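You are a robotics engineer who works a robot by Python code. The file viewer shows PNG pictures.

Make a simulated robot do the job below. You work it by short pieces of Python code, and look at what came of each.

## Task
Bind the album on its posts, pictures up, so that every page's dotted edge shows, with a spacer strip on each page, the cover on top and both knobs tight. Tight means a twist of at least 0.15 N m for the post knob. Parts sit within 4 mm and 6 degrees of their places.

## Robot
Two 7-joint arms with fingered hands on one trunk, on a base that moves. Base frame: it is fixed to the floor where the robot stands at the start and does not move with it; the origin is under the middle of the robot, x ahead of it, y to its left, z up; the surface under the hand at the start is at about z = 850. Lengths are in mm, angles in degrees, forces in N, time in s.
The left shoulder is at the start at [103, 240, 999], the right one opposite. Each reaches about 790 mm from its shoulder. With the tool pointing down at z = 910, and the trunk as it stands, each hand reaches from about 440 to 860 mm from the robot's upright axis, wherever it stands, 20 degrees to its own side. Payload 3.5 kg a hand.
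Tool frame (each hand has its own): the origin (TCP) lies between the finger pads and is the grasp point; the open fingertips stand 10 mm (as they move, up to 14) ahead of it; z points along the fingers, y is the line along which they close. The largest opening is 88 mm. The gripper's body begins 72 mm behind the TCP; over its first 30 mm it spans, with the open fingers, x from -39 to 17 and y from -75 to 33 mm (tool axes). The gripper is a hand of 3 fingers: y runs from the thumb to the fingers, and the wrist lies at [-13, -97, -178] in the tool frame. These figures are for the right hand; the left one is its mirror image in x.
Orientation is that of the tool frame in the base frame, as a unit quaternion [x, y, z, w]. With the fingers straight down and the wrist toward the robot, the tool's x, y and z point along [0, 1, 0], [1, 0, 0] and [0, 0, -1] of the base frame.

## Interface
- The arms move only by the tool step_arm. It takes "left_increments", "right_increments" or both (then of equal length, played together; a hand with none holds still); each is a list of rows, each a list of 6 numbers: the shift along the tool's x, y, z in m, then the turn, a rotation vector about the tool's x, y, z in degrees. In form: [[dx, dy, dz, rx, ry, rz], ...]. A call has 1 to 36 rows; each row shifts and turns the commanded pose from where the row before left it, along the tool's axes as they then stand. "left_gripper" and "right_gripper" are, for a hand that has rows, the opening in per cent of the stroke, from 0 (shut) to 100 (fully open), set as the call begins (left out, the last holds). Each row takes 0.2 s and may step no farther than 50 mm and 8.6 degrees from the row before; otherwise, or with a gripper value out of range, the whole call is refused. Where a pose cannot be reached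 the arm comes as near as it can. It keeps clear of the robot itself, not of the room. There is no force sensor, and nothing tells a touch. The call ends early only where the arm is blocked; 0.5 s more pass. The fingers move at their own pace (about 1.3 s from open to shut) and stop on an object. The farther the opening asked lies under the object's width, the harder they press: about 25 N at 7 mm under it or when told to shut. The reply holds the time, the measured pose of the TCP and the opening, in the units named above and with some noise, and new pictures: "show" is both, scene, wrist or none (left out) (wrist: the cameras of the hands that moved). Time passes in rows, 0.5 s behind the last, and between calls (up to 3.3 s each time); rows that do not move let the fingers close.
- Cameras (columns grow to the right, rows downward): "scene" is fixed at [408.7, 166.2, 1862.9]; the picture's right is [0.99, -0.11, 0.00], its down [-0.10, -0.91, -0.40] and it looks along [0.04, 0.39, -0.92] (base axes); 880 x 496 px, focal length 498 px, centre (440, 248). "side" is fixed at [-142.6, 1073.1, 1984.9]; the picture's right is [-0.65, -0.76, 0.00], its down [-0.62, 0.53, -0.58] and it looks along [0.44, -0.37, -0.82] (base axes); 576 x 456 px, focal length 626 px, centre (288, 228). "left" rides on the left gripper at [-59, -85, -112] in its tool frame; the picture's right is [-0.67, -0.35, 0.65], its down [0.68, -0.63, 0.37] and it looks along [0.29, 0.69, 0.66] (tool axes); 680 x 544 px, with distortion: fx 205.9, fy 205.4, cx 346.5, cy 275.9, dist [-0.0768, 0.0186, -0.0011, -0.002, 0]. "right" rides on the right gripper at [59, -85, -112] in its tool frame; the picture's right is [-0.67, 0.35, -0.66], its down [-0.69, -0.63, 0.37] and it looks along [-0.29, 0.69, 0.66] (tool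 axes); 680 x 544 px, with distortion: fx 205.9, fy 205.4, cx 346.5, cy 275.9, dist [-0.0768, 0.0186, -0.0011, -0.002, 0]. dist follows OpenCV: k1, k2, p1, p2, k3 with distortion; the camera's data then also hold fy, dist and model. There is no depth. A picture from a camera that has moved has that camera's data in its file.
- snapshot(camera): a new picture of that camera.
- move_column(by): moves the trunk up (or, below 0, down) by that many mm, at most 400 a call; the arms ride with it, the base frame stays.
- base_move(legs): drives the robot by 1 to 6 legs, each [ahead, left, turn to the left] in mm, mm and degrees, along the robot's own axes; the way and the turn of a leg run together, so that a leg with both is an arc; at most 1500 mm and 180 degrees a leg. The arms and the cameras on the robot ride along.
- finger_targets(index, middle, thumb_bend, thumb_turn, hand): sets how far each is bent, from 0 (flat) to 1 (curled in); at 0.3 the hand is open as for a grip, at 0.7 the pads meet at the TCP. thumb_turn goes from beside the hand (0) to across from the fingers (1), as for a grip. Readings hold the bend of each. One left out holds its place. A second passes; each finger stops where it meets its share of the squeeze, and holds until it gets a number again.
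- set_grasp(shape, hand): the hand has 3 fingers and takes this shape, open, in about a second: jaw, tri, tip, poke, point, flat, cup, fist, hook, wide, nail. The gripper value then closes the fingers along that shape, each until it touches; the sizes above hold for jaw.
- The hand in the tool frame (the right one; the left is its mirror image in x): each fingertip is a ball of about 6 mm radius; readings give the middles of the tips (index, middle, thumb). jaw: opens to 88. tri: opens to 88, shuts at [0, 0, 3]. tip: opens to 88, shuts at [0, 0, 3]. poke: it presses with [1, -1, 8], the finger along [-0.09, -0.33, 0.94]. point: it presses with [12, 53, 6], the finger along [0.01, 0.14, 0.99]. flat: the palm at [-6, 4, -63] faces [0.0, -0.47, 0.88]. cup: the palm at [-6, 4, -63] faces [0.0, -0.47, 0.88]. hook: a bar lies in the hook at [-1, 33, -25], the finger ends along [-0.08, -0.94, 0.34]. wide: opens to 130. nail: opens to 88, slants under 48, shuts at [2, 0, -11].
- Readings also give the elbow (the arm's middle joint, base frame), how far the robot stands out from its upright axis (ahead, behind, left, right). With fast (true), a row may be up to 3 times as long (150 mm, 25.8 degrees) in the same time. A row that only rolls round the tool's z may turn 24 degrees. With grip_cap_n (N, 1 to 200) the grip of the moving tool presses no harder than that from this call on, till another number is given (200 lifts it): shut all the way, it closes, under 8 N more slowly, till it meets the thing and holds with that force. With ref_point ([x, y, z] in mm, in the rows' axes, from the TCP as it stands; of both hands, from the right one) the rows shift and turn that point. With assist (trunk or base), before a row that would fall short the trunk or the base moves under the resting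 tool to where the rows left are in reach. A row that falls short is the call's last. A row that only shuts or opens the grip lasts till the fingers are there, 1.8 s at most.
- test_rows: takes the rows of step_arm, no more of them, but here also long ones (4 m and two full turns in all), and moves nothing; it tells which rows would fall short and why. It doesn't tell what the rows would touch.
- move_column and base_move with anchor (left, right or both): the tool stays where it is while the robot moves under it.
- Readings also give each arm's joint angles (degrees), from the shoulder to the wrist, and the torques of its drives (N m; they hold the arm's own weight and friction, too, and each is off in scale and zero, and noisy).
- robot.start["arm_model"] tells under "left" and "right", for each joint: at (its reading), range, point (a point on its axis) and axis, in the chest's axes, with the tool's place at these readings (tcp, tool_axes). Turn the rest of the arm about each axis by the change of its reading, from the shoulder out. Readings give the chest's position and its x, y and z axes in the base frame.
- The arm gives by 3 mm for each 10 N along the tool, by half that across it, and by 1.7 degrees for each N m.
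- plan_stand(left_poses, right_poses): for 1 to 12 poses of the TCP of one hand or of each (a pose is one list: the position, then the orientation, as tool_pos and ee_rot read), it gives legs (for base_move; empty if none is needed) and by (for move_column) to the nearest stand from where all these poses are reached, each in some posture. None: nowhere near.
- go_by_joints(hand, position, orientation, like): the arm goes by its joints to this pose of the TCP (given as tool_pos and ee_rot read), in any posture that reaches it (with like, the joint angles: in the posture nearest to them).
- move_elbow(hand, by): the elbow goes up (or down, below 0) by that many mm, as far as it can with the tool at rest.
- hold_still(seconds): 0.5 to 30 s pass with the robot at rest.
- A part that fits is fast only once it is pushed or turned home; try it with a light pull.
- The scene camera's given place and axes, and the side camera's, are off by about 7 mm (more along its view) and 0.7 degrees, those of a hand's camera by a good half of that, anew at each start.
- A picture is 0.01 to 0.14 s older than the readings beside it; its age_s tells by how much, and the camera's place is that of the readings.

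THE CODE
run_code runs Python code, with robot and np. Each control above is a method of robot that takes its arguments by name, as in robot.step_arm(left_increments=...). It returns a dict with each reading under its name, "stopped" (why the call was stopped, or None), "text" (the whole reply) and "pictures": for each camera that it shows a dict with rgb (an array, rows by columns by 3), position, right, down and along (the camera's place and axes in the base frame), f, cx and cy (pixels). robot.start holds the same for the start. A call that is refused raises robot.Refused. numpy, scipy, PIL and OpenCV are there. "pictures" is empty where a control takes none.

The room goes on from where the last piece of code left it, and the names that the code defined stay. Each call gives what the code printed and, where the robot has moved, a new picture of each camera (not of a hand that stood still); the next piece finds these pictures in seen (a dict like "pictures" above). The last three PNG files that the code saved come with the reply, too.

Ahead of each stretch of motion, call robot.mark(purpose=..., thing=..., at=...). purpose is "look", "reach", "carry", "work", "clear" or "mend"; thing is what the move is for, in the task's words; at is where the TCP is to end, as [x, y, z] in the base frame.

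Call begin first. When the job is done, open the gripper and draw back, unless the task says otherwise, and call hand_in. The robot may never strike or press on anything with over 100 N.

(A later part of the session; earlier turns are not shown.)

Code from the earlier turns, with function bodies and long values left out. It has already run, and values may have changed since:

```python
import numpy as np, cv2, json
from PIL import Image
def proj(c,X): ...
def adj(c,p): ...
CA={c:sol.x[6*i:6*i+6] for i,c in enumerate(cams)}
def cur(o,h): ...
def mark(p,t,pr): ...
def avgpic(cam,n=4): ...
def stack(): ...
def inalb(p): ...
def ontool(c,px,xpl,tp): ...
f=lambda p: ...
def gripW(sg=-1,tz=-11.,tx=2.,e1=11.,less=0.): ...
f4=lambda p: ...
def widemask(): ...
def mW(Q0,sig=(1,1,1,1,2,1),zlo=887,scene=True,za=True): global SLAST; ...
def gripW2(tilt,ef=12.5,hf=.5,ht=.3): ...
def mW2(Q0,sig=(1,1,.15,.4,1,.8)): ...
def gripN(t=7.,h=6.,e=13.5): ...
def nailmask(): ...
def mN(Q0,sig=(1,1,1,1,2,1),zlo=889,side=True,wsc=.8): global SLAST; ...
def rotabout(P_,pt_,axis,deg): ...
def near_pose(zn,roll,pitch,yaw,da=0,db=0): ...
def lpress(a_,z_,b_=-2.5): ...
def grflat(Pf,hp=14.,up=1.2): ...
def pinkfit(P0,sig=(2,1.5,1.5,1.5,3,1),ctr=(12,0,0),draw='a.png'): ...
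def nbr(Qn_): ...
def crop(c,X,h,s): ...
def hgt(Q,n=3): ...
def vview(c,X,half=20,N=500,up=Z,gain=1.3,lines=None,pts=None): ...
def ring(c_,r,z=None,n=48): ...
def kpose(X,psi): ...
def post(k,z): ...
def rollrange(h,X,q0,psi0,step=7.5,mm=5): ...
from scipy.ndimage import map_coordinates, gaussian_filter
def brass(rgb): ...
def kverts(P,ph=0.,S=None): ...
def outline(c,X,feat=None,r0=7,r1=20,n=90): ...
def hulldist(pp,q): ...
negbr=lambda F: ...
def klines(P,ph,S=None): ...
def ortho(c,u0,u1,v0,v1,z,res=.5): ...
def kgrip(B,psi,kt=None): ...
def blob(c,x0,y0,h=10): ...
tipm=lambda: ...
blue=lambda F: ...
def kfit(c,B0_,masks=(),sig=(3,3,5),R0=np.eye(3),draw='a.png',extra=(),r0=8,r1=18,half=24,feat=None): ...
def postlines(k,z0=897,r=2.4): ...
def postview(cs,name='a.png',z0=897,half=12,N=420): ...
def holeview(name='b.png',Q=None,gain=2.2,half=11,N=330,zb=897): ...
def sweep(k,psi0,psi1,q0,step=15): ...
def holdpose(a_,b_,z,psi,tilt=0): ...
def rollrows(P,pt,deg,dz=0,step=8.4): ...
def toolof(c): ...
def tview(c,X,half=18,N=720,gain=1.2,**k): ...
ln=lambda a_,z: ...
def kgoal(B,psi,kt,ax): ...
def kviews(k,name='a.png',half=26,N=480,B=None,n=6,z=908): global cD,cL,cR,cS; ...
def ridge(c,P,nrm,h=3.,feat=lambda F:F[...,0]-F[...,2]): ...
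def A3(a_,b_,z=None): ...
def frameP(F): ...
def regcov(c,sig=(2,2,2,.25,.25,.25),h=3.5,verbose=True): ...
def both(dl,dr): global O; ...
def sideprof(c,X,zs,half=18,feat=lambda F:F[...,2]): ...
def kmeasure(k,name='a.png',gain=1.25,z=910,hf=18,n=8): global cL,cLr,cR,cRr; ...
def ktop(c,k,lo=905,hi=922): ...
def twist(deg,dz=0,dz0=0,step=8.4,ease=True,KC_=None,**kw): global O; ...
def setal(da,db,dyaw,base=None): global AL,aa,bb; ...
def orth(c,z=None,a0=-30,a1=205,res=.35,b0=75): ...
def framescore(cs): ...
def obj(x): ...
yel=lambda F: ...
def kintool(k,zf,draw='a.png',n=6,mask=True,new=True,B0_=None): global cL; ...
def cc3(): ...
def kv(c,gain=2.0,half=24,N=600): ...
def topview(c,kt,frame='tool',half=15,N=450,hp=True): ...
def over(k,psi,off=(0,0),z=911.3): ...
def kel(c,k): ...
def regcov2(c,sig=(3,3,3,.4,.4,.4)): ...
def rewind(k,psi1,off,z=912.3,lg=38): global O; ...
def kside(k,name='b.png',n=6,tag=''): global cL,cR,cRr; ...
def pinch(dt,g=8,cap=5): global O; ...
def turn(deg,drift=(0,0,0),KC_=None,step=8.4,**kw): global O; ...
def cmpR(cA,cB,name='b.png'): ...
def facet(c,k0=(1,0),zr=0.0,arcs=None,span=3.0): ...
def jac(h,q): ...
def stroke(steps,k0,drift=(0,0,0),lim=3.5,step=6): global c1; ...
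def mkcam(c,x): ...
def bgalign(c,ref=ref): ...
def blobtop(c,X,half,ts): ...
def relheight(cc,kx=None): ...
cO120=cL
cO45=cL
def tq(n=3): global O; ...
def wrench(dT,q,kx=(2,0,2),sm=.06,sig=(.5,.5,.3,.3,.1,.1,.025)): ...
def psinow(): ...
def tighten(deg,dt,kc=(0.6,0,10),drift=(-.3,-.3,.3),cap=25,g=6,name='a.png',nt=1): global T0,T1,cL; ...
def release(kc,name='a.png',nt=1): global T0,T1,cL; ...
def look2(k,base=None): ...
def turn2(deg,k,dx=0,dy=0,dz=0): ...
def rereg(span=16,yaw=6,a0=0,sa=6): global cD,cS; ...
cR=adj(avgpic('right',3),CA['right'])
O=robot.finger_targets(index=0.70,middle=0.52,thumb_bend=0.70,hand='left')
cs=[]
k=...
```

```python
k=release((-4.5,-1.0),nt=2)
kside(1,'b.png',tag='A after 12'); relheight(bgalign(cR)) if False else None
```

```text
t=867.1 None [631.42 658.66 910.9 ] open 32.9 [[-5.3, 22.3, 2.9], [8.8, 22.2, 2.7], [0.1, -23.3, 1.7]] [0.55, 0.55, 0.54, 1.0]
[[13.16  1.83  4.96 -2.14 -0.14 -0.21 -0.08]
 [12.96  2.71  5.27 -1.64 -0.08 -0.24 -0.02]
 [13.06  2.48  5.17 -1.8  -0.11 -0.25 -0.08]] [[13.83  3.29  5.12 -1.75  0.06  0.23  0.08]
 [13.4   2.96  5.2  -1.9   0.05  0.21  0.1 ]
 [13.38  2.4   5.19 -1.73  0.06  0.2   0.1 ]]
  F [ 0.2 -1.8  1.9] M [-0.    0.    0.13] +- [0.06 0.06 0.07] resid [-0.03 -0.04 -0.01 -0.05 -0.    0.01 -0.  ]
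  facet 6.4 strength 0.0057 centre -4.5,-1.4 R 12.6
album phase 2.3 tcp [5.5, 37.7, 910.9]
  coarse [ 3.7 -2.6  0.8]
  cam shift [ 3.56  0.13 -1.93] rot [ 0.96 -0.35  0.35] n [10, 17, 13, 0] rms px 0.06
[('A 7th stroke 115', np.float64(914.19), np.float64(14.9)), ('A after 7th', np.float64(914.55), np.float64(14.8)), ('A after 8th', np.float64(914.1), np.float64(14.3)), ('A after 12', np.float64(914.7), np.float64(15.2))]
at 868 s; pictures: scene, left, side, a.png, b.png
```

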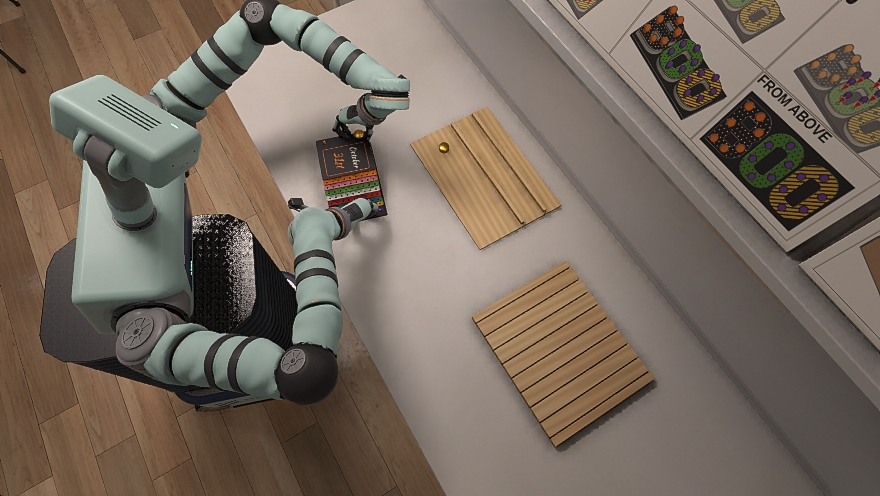

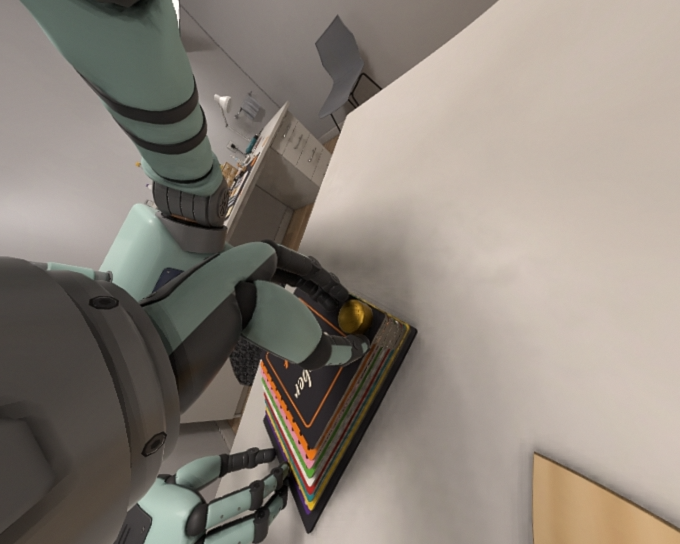

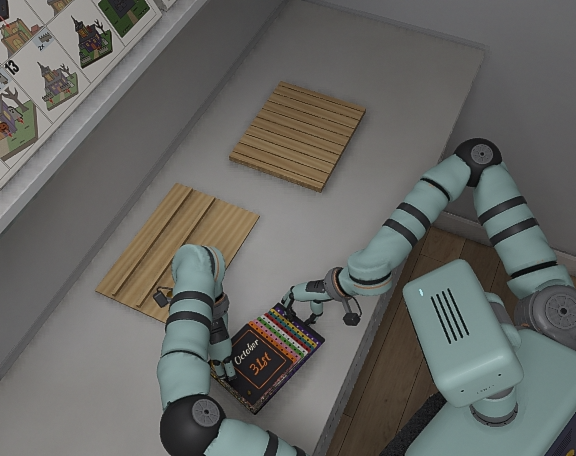

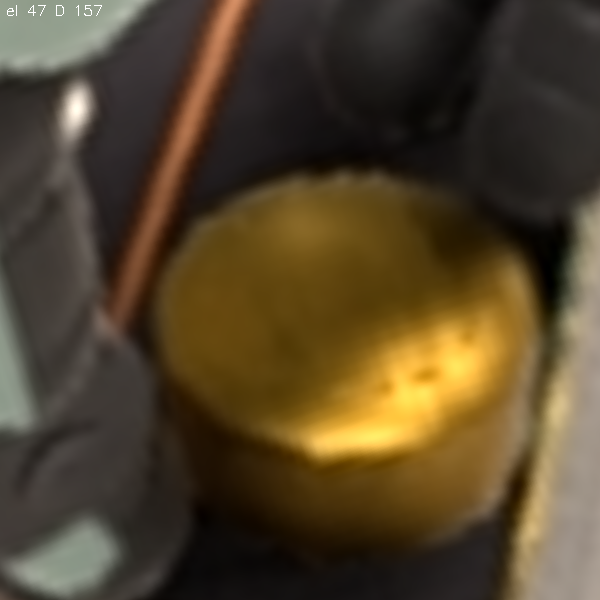

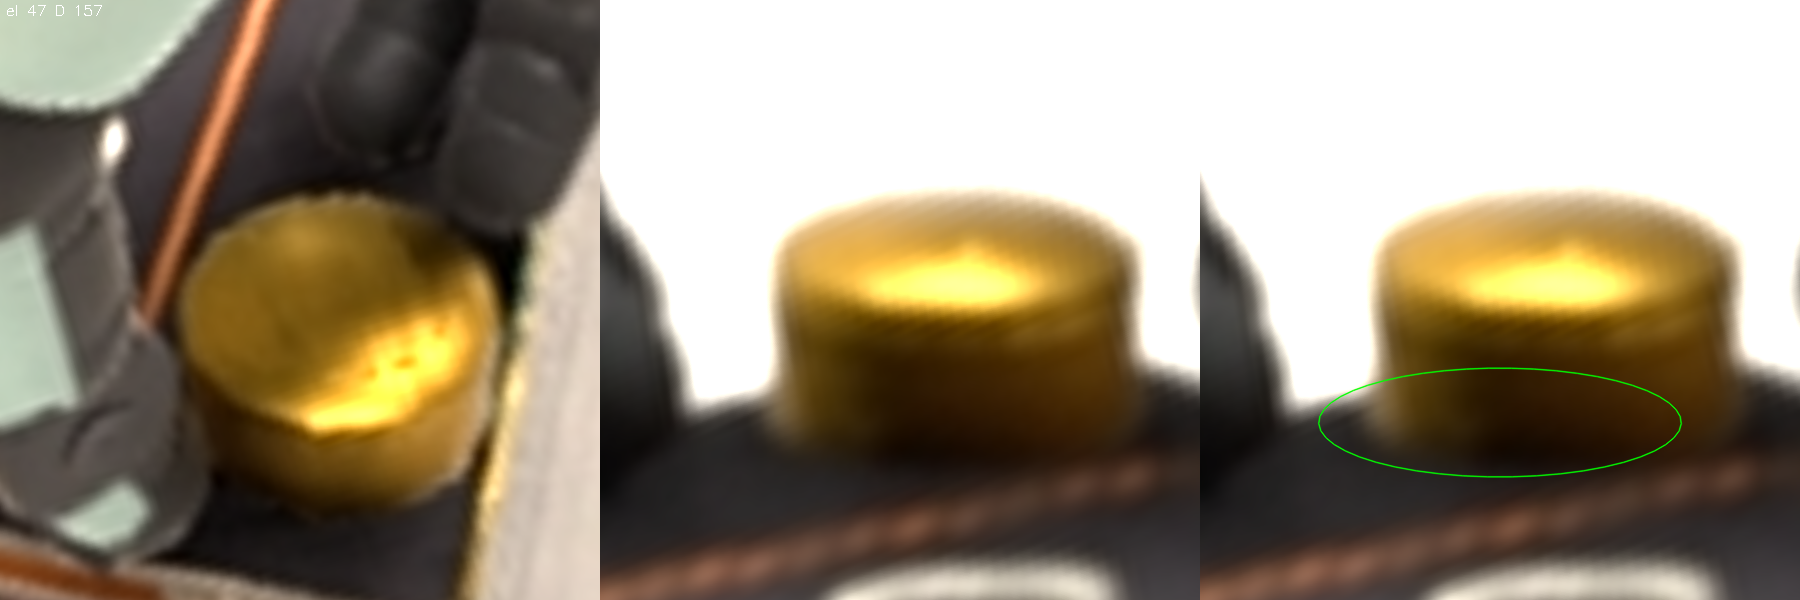

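```python
def rimview(c,k,zr=0,gain=2.0):
    t=toolof(c); H=16; g=np.arange(-H,H+.01,.05); X,Y=np.meshgrid(g+k[0],g+k[1]); px=proj(c,(t[0]+X[...,None]*t[1][:,0]+Y[...,None]*t[1][:,1]+zr*t[1][:,2]).reshape(-1,3)).reshape(*X.shape,2).astype(np.float32)
    im=cv2.remap(c['rgb'].astype(np.float32),px[...,0],px[...,1],cv2.INTER_LANCZOS4); im=gaussian_filter(im,(4,4,0)); im=(255*np.clip(im*gain/255,0,1)**.7).astype(np.uint8)
    for a_ in range(0,360,10):
        d=np.array([np.cos(np.radians(a_)),np.sin(np.radians(a_))]); p0=320+d*20*14.2; p1=320+d*20*(15.5 if a_%30==0 else 14.7); cv2.line(im,tuple(p0.astype(int)),tuple(p1.astype(int)),(0,255,0) if a_%30==0 else (255,255,255),1)
    return im
cL=adj(avgpic('left',12),CA['left'])
Image.fromarray(np.hstack([rimview(cO120,(1.9,-.2),1),rimview(cL,(-4.5,-1.4),0),rimview(cO45,(-.1,-.6),1,1.3)])).save('a.png')
```

```text
at 868 s; pictures: a.png
```

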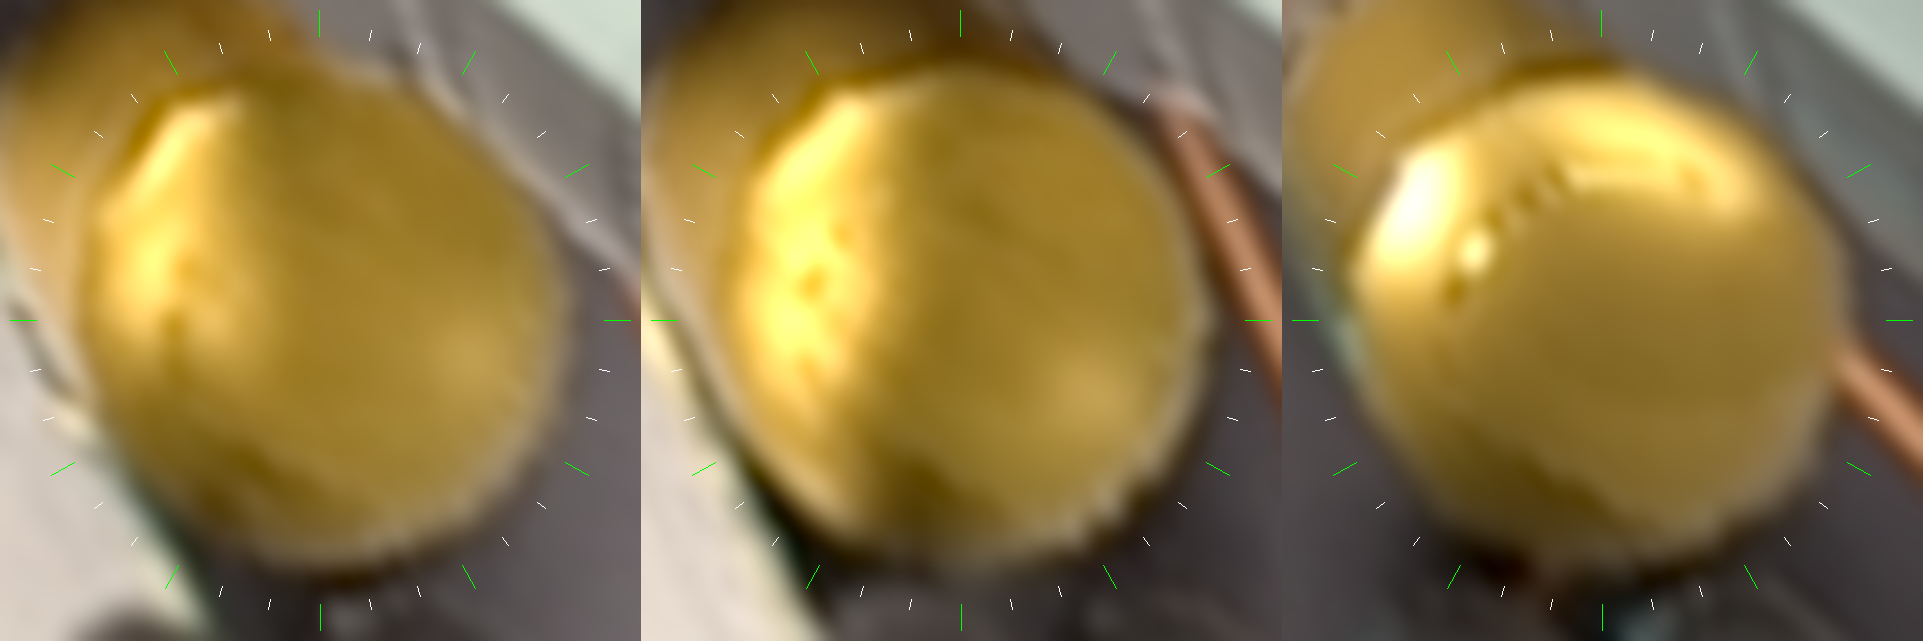

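```python
BL={50:[12.66,4.18,6.4,-0.09,0.32,0.15,0.07],72:[13.3,3.2,5.8,-1.0,0.23,0.3,0.07],80:[13.8,3.45,5.75,-0.8,0.19,0.27,0.08],116:[13.5,2.9,5.2,-1.8,0.06,0.21,0.09],125:[13.3,2.6,5.2,-1.95,0.04,0.18,0.085]}
def basel(psi): ks=sorted(BL); return np.array([np.interp(psi,ks,[BL[k_][j] for k_ in ks]) for j in range(7)])
def look2(k):
    c=adj(avgpic('left',2),CA['left']); cs.append(c); r=facet(c,k,zr=0,arcs=[(140,245),(-10,60)],span=2.4); print('  album phase',round((r[0]+psinow())%30,1))
    x=wrench(np.array(O['left_joint torques'])-basel(psinow()),O['left_joint angles'],(r[2][0],r[2][1],2),sig=(.6,.6,.4,.4,.12,.12,.025)); return r[2]
a=cur(O,'left'); kb=inalb(a[0]+a[1]@np.array([-4.5,-1.4,0])); print(kb)
KC=np.array([-3.2,-0.8,10.0])
rewind(1,55,(kb[0]+0.8,kb[1]-40+0.6),z=910.6,lg=36)
cL=adj(avgpic('left',6),CA['left']); r0=facet(cL,(-3.2,-.8),arcs=[(110,250),(-30,60)],zr=0,span=4); print('album phase',round((r0[0]+psinow())%30,1),inalb(cur(O,'left')[0]),inalb(toolof(cL)[0]),O['left_joint torques'])
Image.fromarray(kv(cL,half=20,N=600,gain=1.6)).save('a.png')
```

```text
[2.1, 41.0, 910.9]
t 870.6 tcp [5.1, 42.8, 910.6] open 32.2 q [108, 67, -75, 83, -86, 124, 39]
  facet 0.7 strength 0.0121 centre -3.0,-0.6 R 12.6
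album phase 25.6 [5.1, 42.8, 910.6] [4.9, 42.7, 911.0] [12.86, 4.5, 6.08, -0.54, 0.29, 0.3, 0.05]
at 871 s; pictures: scene, left, side, a.png
```

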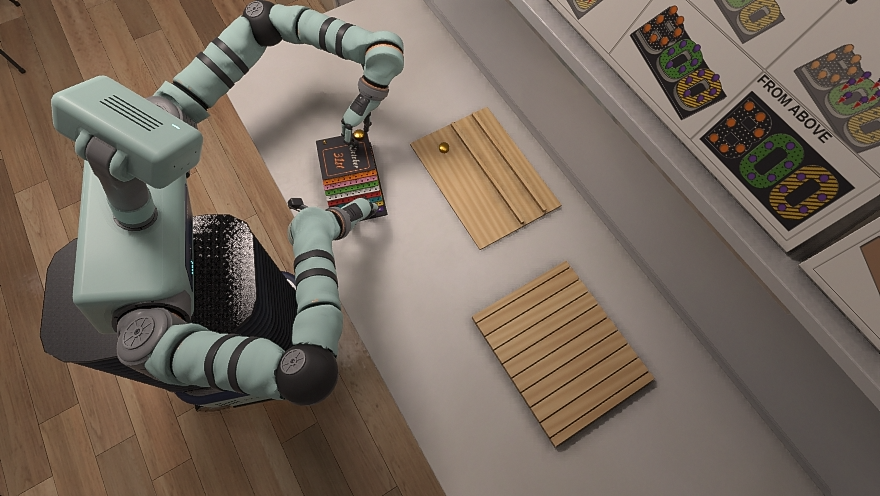

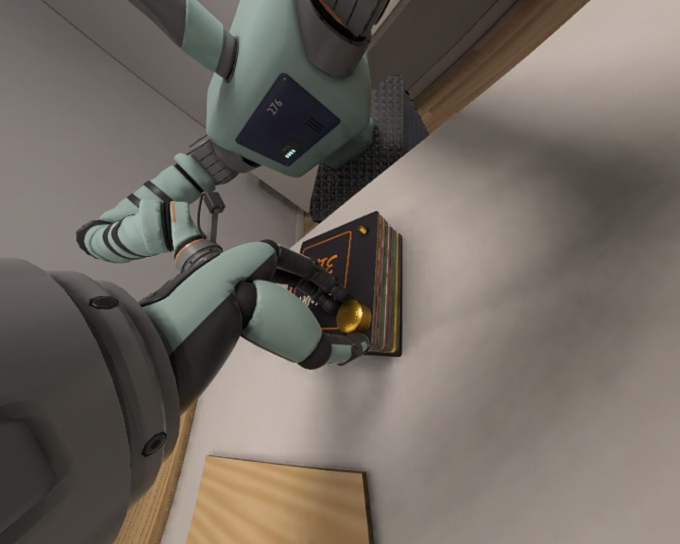

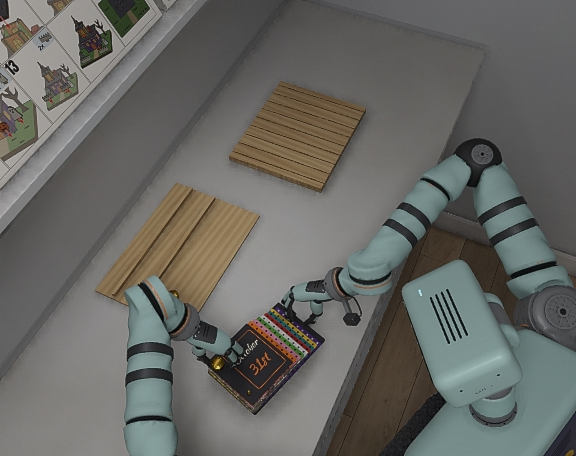

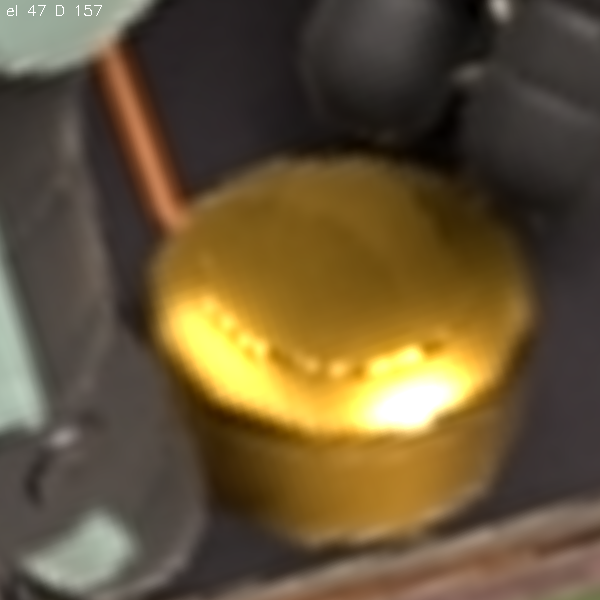

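```python
import inspect
mark('work','knob',cur(O,'left'))
O=robot.finger_targets(index=0.70,middle=0.52,thumb_bend=0.70,hand='left'); print(O['t'],O['left_fingertips'],O['left_joint torques'])
cs=[]; k=look2((-3.0,-0.6))
def offl(k):
    P=np.array(O['left_fingertips']); a,b=P[0,:2],P[2,:2]; f=(k[1]-b[1])/(a[1]-b[1]); return k[0]-(b[0]+f*(a[0]-b[0]))
print('off',offl(k))
for j in range(2):
    turn2(15,k,dx=0.5*offl(k) if abs(offl(k))>.8 else 0); k=look2(k); print('off',offl(k))
    if abs(offl(k))>2.5 or O['left_fingertips'][2][0]<-7.5: break
Image.fromarray(np.hstack([kv(c,half=20,N=500,gain=1.6) for c in cs])).save('a.png')
```

```text
871.9 [[-5.1, 15.1, 6.1], [8.0, 25.0, 3.6], [0.7, -19.7, 5.4]] [11.43, 3.61, 5.15, 0.26, 0.2, 0.16, 0.05]
  facet 1.6 strength 0.0152 centre -3.6,-1.4 R 12.6
  album phase 26.5
  F [-0.9  1.2  3.4] M [-0.    0.    0.04] +- [0.06 0.06 0.06] resid [ 0.07  0.16 -0.09  0.02  0.02 -0.01 -0.  ]
off -1.2499999999999978
t=873.4 None psi 70.0 tcp [5.9, 40.5, 909.7] tips [[-5.1, 15.1, 6.1], [8.0, 25.0, 3.6], [-2.9, -19.3, 5.6]] open 19.9 (array([17.2, -0.7]), np.float64(27.3)) tq [-0.15, 0.34, 0.05]
  facet 16.2 strength 0.0131 centre -4.4,-1.4 R 12.6
  album phase 26.2
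  F [-3.   0.5  2.3] M [ 0.01 -0.01  0.14] +- [0.06 0.06 0.07] resid [ 0.5  -0.24 -0.15  0.19 -0.03  0.    0.  ]
off -0.3552325581395319
t=874.7 None psi 85.0 tcp [6.2, 40.0, 912.0] tips [[-5.1, 15.1, 6.1], [8.0, 25.0, 3.6], [-4.9, -19.6, 4.9]] open 20.0 (array([18.2, -2.1]), np.float64(29.0)) tq [-0.25, -0.02, -0.01]
  facet 10.1 strength 0.0102 centre -5.4,-1.4 R 12.6
  album phase 5.1
  F [-1.7  0.9  5.1] M [-0.   -0.    0.13] +- [0.06 0.06 0.07] resid [-0.33 -0.23  0.19 -0.16 -0.03  0.04 -0.  ]
off -0.3951008645533092
at 875 s; pictures: scene, left, side, a.png
```

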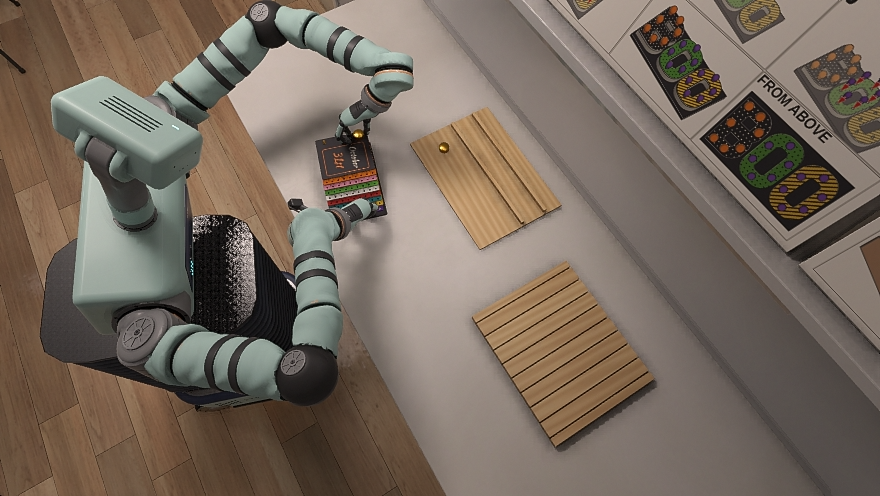

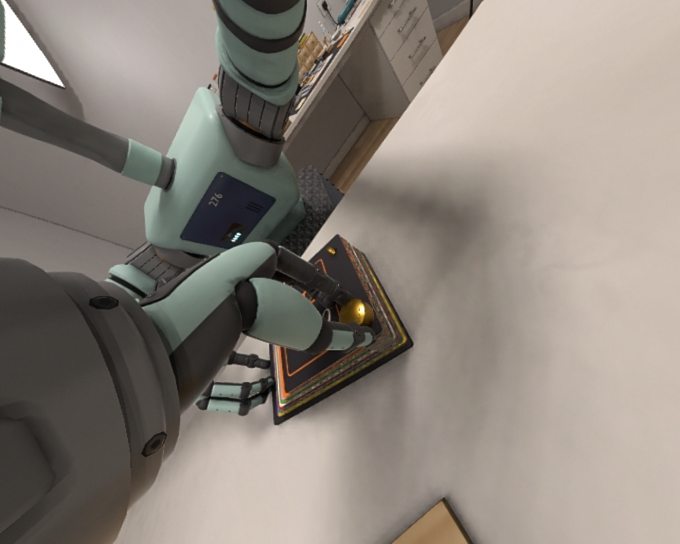

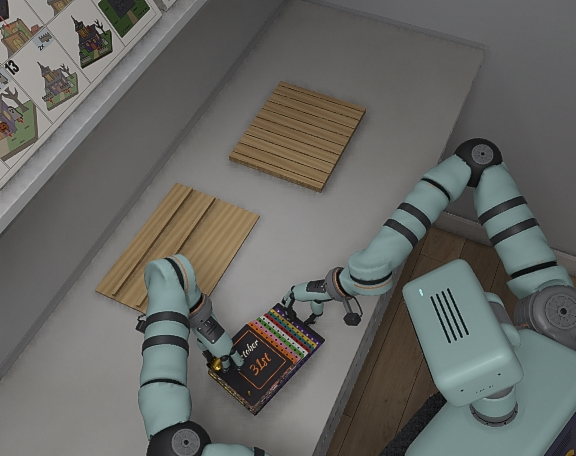

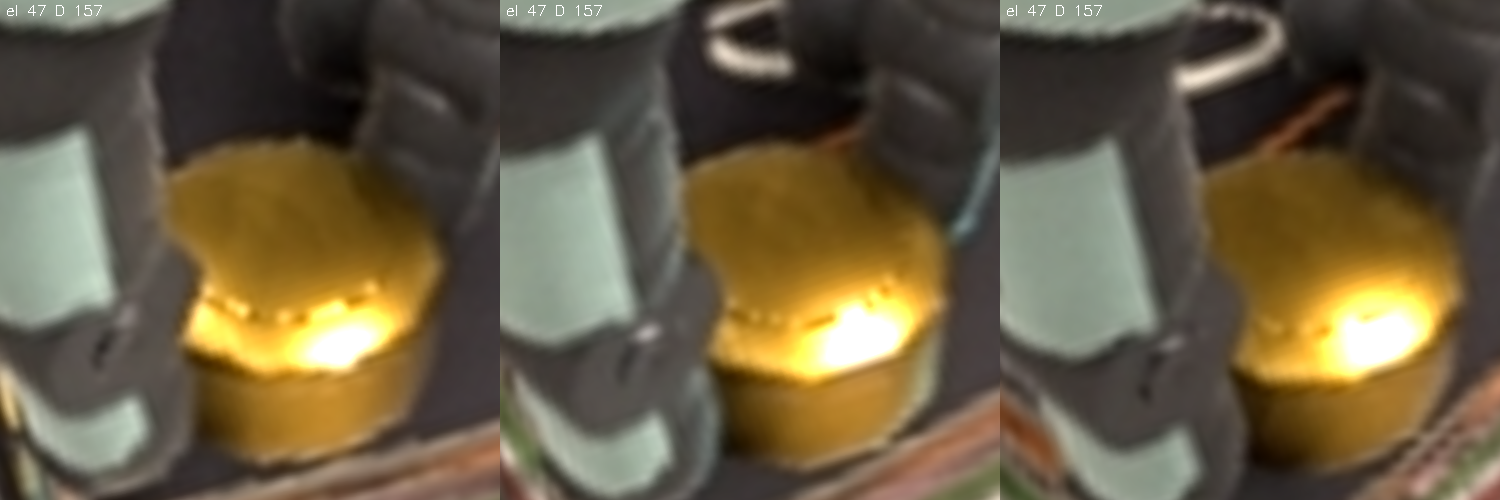

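```python
cs=[]
for j in range(3):
    turn2(12,k,dx=0.5*offl(k) if abs(offl(k))>.8 else 0); k=look2(k); print('off',offl(k))
    if abs(offl(k))>2.5 or O['left_fingertips'][2][0]<-7.5: break
Image.fromarray(np.hstack([kv(c,half=20,N=500,gain=1.6) for c in cs])).save('a.png')
```

```text
t=875.8 None psi 96.7 tcp [6.2, 38.8, 911.2] tips [[-4.5, 16.1, 5.7], [8.0, 25.0, 3.6], [-6.2, -19.8, 5.0]] open 20.4 (array([18.5, -3. ]), np.float64(29.9)) tq [-0.39, -0.11, 0.03]
  facet 0.5 strength 0.0087 centre -5.8,-1.0 R 12.3
  album phase 7.2
  F [-2.5  0.3  3.7] M [-0.01 -0.    0.12] +- [0.06 0.06 0.08] resid [ 0.15 -0.39 -0.23 -0.26 -0.01  0.03 -0.  ]
off -0.49025069637882357
t=876.9 None psi 109.0 tcp [3.7, 36.2, 911.0] tips [[-6.6, 15.2, 5.8], [8.0, 25.0, 3.6], [-3.8, -18.8, 5.3]] open 20.1 (array([14.3, -0.2]), np.float64(26.0)) tq [0.23, 0.26, -0.05]
  facet 20.5 strength 0.0169 centre -4.0,-1.0 R 12.3
  album phase 9.4
  F [0.5 2.  2.4] M [ 0.   -0.01  0.16] +- [0.06 0.06 0.07] resid [ 0.37 -0.29 -0.17  0.14 -0.01 -0.01  0.  ]
off 1.2658823529411873
t=878.1 None psi 121.1 tcp [3.0, 38.1, 911.8] tips [[-6.6, 15.2, 5.8], [8.0, 25.0, 3.6], [-5.1, -18.5, 5.6]] open 19.7 (array([14.7, -0.7]), np.float64(26.6)) tq [0.66, 0.34, -0.12]
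  facet 11.3 strength 0.0111 centre -4.2,-0.8 R 12.6
  album phase 12.4
  F [2.9 2.6 5.2] M [ 0.01 -0.01  0.13] +- [0.06 0.06 0.07] resid [ 0.27  0.21 -0.05  0.28  0.03 -0.05  0.  ]
off 1.6878338278931873
at 878 s; pictures: scene, right, left, side, a.png
```

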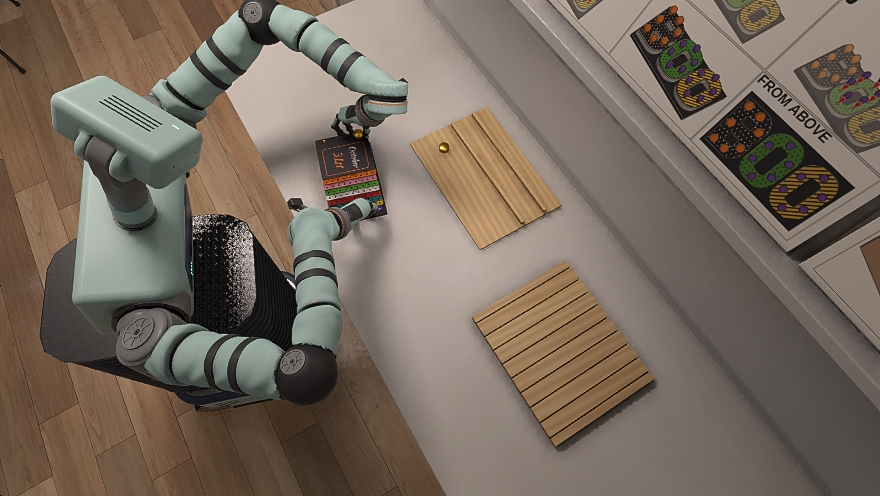

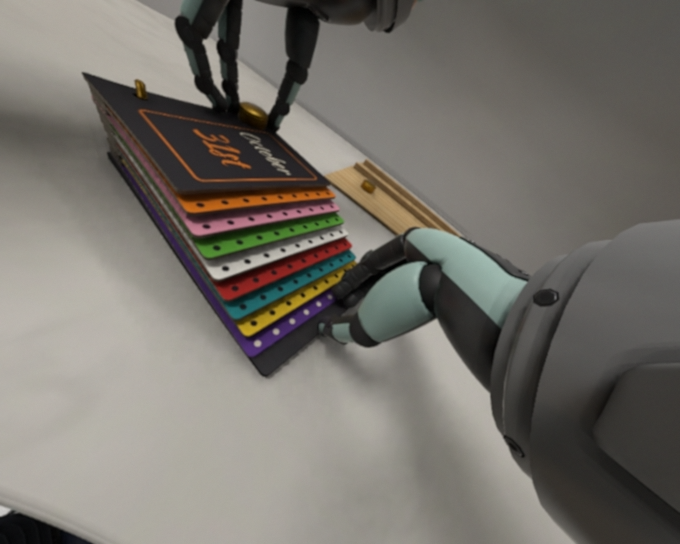

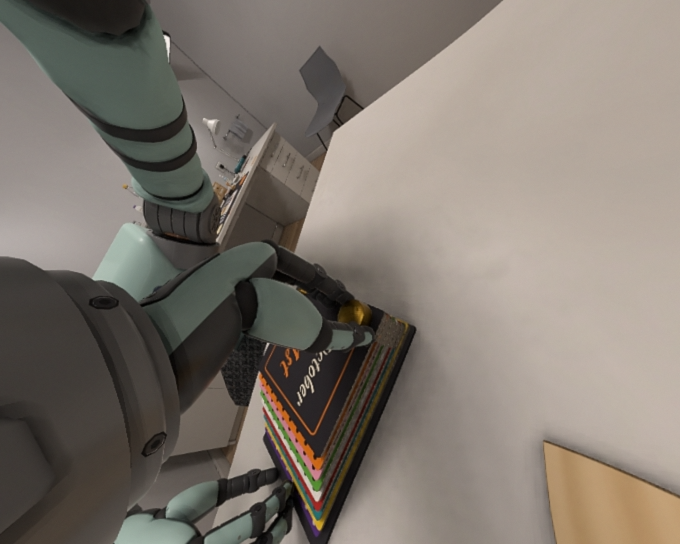

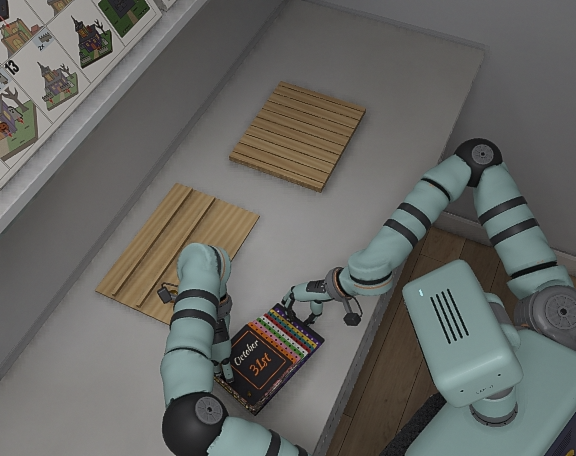

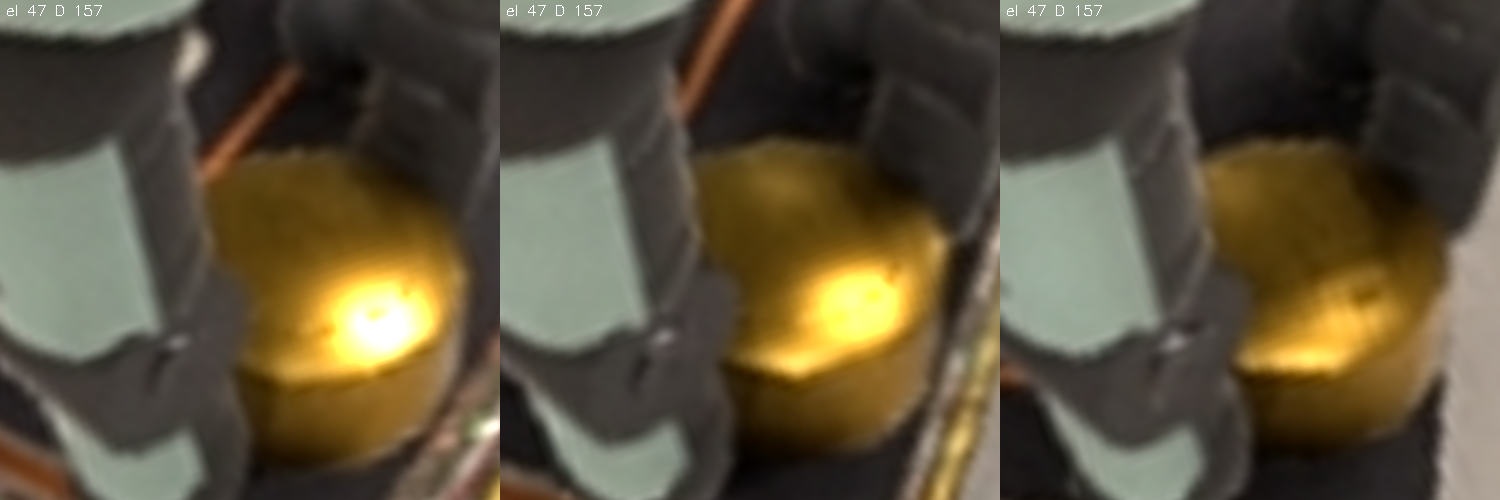

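```python
kc=release(k,nt=1)
print(O['left_fingertips'],O['left_bend'])
```

```text
t=879.8 None [631.44 662.73 910.4 ] open 31.5 [[-4.6, 22.6, 4.8], [8.4, 21.6, 2.7], [-0.2, -23.2, 3.2]] [0.55, 0.55, 0.56, 1.0]
[[11.52  1.79  4.45 -0.15  0.66  0.34 -0.12]
 [11.36  1.89  4.22 -0.11  0.66  0.41 -0.09]] [[13.04  2.12  5.02 -2.03  0.02  0.12  0.03]
 [13.27  2.47  5.01 -1.79  0.01  0.09  0.09]]
  F [2.7 3.4 4.3] M [ 0.01 -0.01  0.11] +- [0.06 0.06 0.06] resid [ 0.22  0.47  0.04  0.32  0.04 -0.07  0.  ]
  facet 9.1 strength 0.0142 centre -4.2,-0.4 R 12.6
album phase 10.4 tcp [1.7, 36.6, 910.4]
[[-4.6, 22.6, 4.8], [8.4, 21.6, 2.7], [-0.2, -23.2, 3.2]] [0.55, 0.55, 0.56, 1.0]
at 880 s; pictures: scene, left, side, a.png
```

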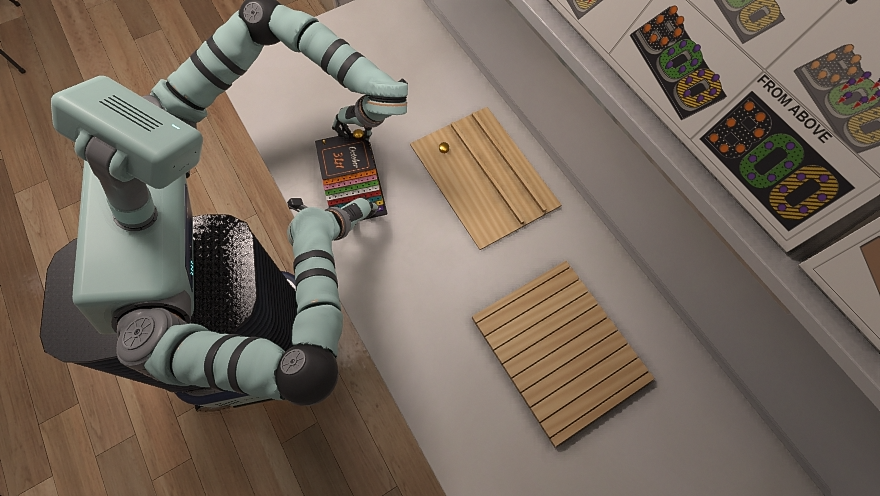

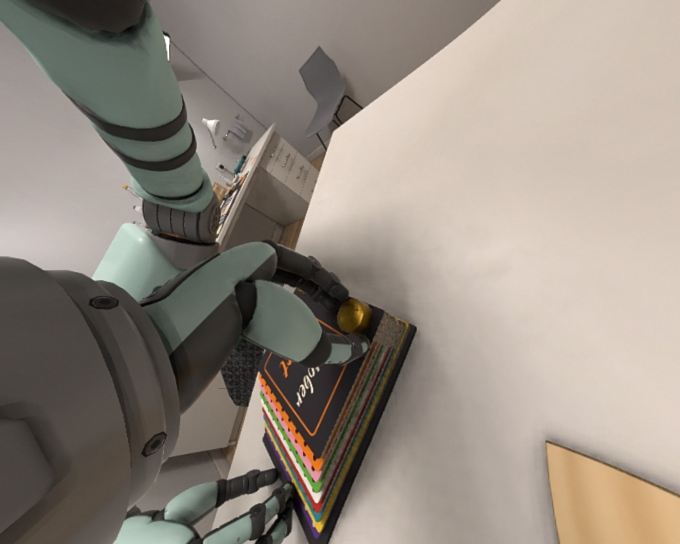

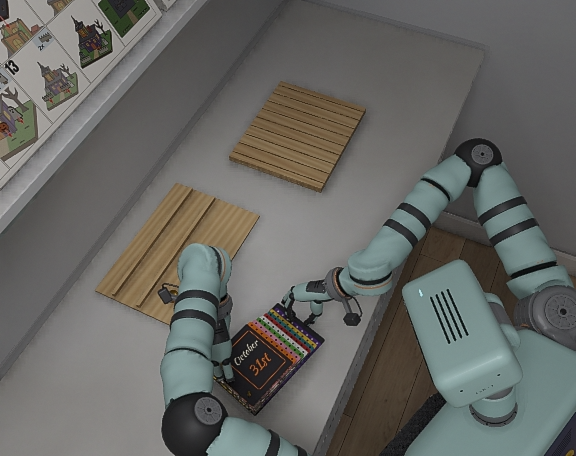

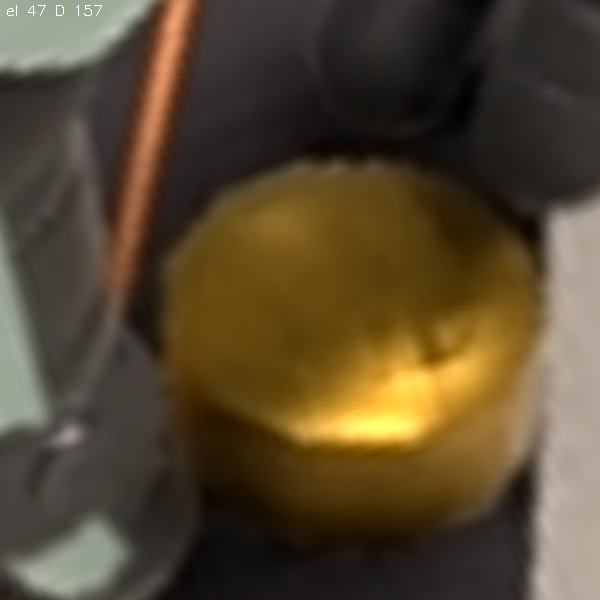

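```python
print(inalb(post(1,910)),inalb(post(0,910)))
KC=np.array([-3.5,-0.8,10])
rewind(1,50,(0,0.5),913.0,lg=38)
cL=adj(avgpic('left',6),CA['left']); r1=facet(cL,(-3.5,-.8),arcs=[(110,250),(-30,60)],zr=2.4,span=4); print('album phase',round((r1[0]+psinow())%30,1),'tcp',inalb(cur(O,'left')[0]))
print(O['left_joint torques'],O['left_fingertips'],O['left_bend'])
Image.fromarray(np.hstack([kv(cL,half=20,N=630,gain=1.6),r1[1][:630,:630]])).save('a.png')
```

```text
[-0.0, 40.0, 910.0] [0.0, -40.0, 910.0]
t 882.9 tcp [4.7, 41.7, 912.7] open 32.2 q [107, 69, -74, 84, -84, 121, 46]
  facet 19.7 strength 0.0089 centre -4.9,-1.6 R 12.6
album phase 9.5 tcp [4.7, 41.7, 912.7]
[12.31, 4.61, 6.17, -0.54, 0.36, 0.16, 0.09] [[-4.6, 22.6, 4.8], [8.4, 21.6, 2.7], [-0.2, -23.2, 3.2]] [0.55, 0.55, 0.56, 1.0]
at 883 s; pictures: scene, left, side, a.png
```

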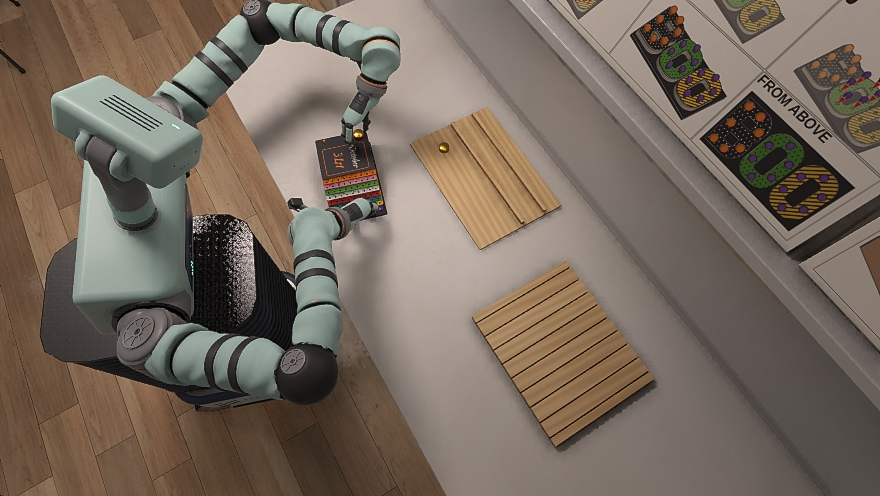

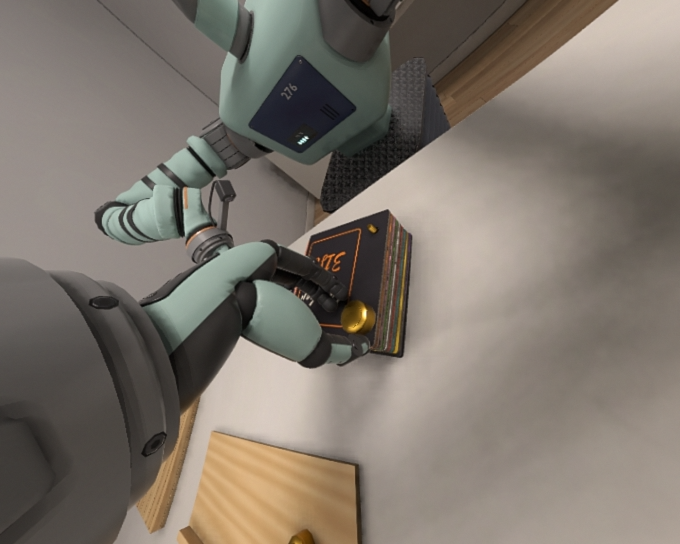

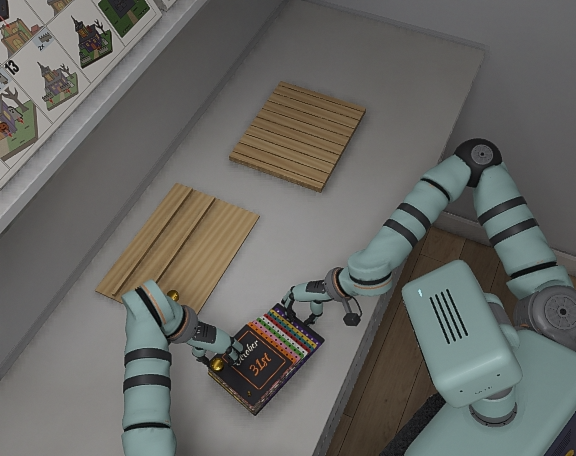

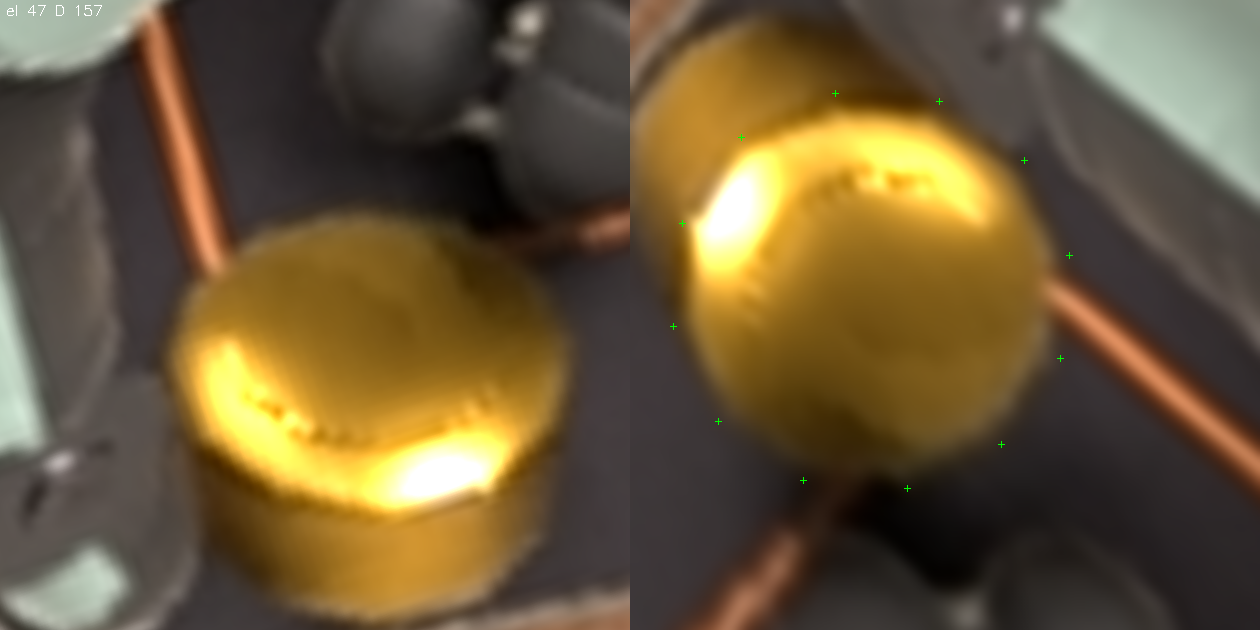

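```python
BL[50]=((np.array(BL[50])+np.array(O['left_joint torques']))/2).tolist()
def st(): print(O['t'],O['left_fingertips'],O['left_bend'],O['left_opening'],O['left_joint torques'],inalb(cur(O,'left')[0]))
ZRIM=910.4
def look3(k):
    c=adj(avgpic('left',3),CA['left']); cs.append(c); r=facet(c,k,zr=toolof(c)[0][2]-ZRIM,arcs=[(140,245),(-10,60)],span=2.4); print('  album phase',round((r[0]+psinow())%30,1))
    x=wrench(np.array(O['left_joint torques'])-basel(psinow()),O['left_joint angles'],(r[2][0],r[2][1],5),sig=(.6,.6,.4,.4,.12,.12,.025)); return r[2]
mark('work','knob',cur(O,'left'))
O=robot.finger_targets(index=0.70,middle=0.52,thumb_bend=0.78,hand='left'); st()
cs=[]; k=look3((-4.9,-1.6)); print('off',offl(k))
Image.fromarray(np.hstack([kv(c,half=20,N=500,gain=1.6) for c in cs])).save('a.png')
```

```text
883.7 [[-5.4, 18.4, 6.6], [8.7, 24.1, 3.0], [-0.3, -16.5, 4.4]] [0.56, 0.52, 0.66, 1.0] 19.9 [10.97, 1.68, 5.07, 2.18, 1.16, 0.79, 0.19] [3.0, 43.1, 915.1]
  facet 19.7 strength 0.0077 centre -5.7,0.8 R 12.3
  album phase 9.4
  F [-1.1  7.7  5.1] M [ 0.01 -0.01 -0.02] +- [0.06 0.06 0.06] resid [ 0.43 -0.17 -0.01  0.28 -0.05  0.    0.  ]
off -2.8719197707736375
at 884 s; pictures: scene, left, side, a.png
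```

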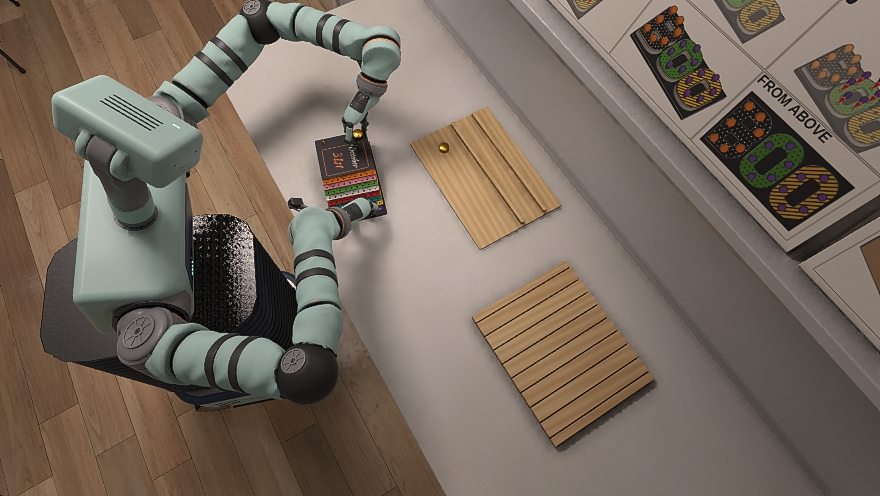

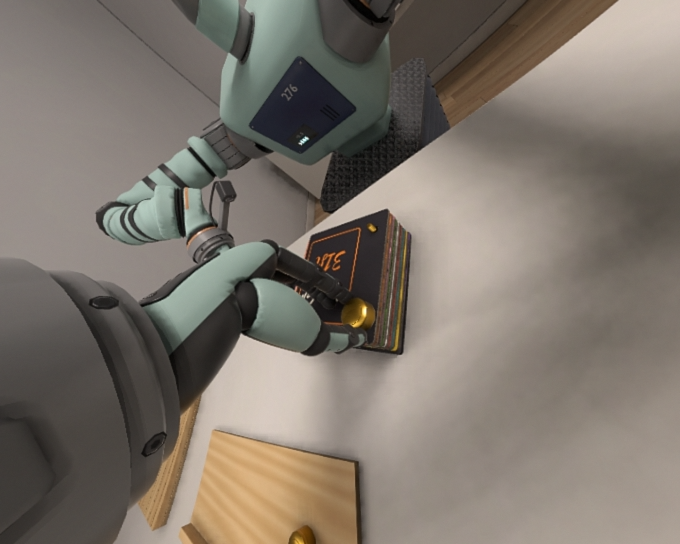

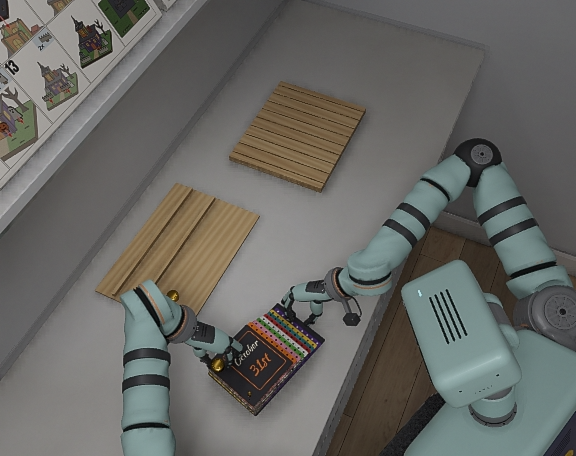

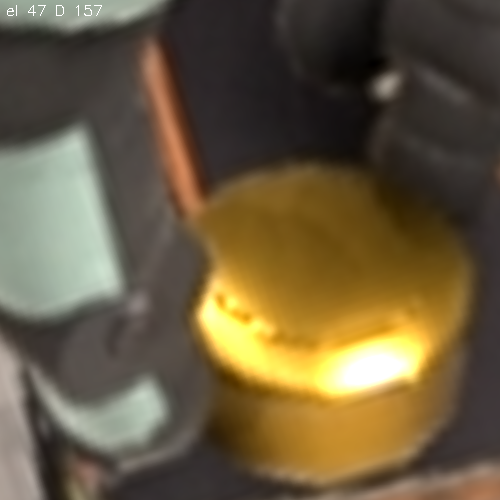

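```python
cs=[]
turn2(14,k,dz=1.5); st(); k=look3(k); print('off',offl(k))
if abs(offl(k))<3.2 and O['left_fingertips'][2][0]>-7.5:
    turn2(12,k); st(); k=look3(k); print('off',offl(k))
Image.fromarray(np.hstack([kv(c,half=20,N=500,gain=1.6) for c in cs])).save('a.png')
```

```text
t=885.0 None psi 63.6 tcp [3.9, 43.8, 913.9] tips [[-4.1, 14.9, 5.6], [8.7, 24.1, 3.0], [-3.3, -6.7, 1.9]] open 6.5 (array([12.9,  4.7]), np.float64(19.8)) tq [0.6, 0.61, 0.03]
885.0 [[-4.1, 14.9, 5.6], [8.7, 24.1, 3.0], [-3.3, -6.7, 1.9]] [0.59, 0.52, 0.69, 1.0] 6.5 [9.07, 0.76, 2.85, 2.24, 0.6, 0.61, 0.03] [3.9, 43.8, 913.9]
  facet 4.2 strength 0.0092 centre -7.1,3.2 R 12.6
  album phase 7.8
  F [-1.7  8.4 11. ] M [ 0.01 -0.01  0.13] +- [0.06 0.06 0.06] resid [ 0.69 -0.22 -0.23  0.24 -0.04 -0.    0.  ]
off -3.4333333333333313
at 885 s; pictures: scene, left, side, a.png
```

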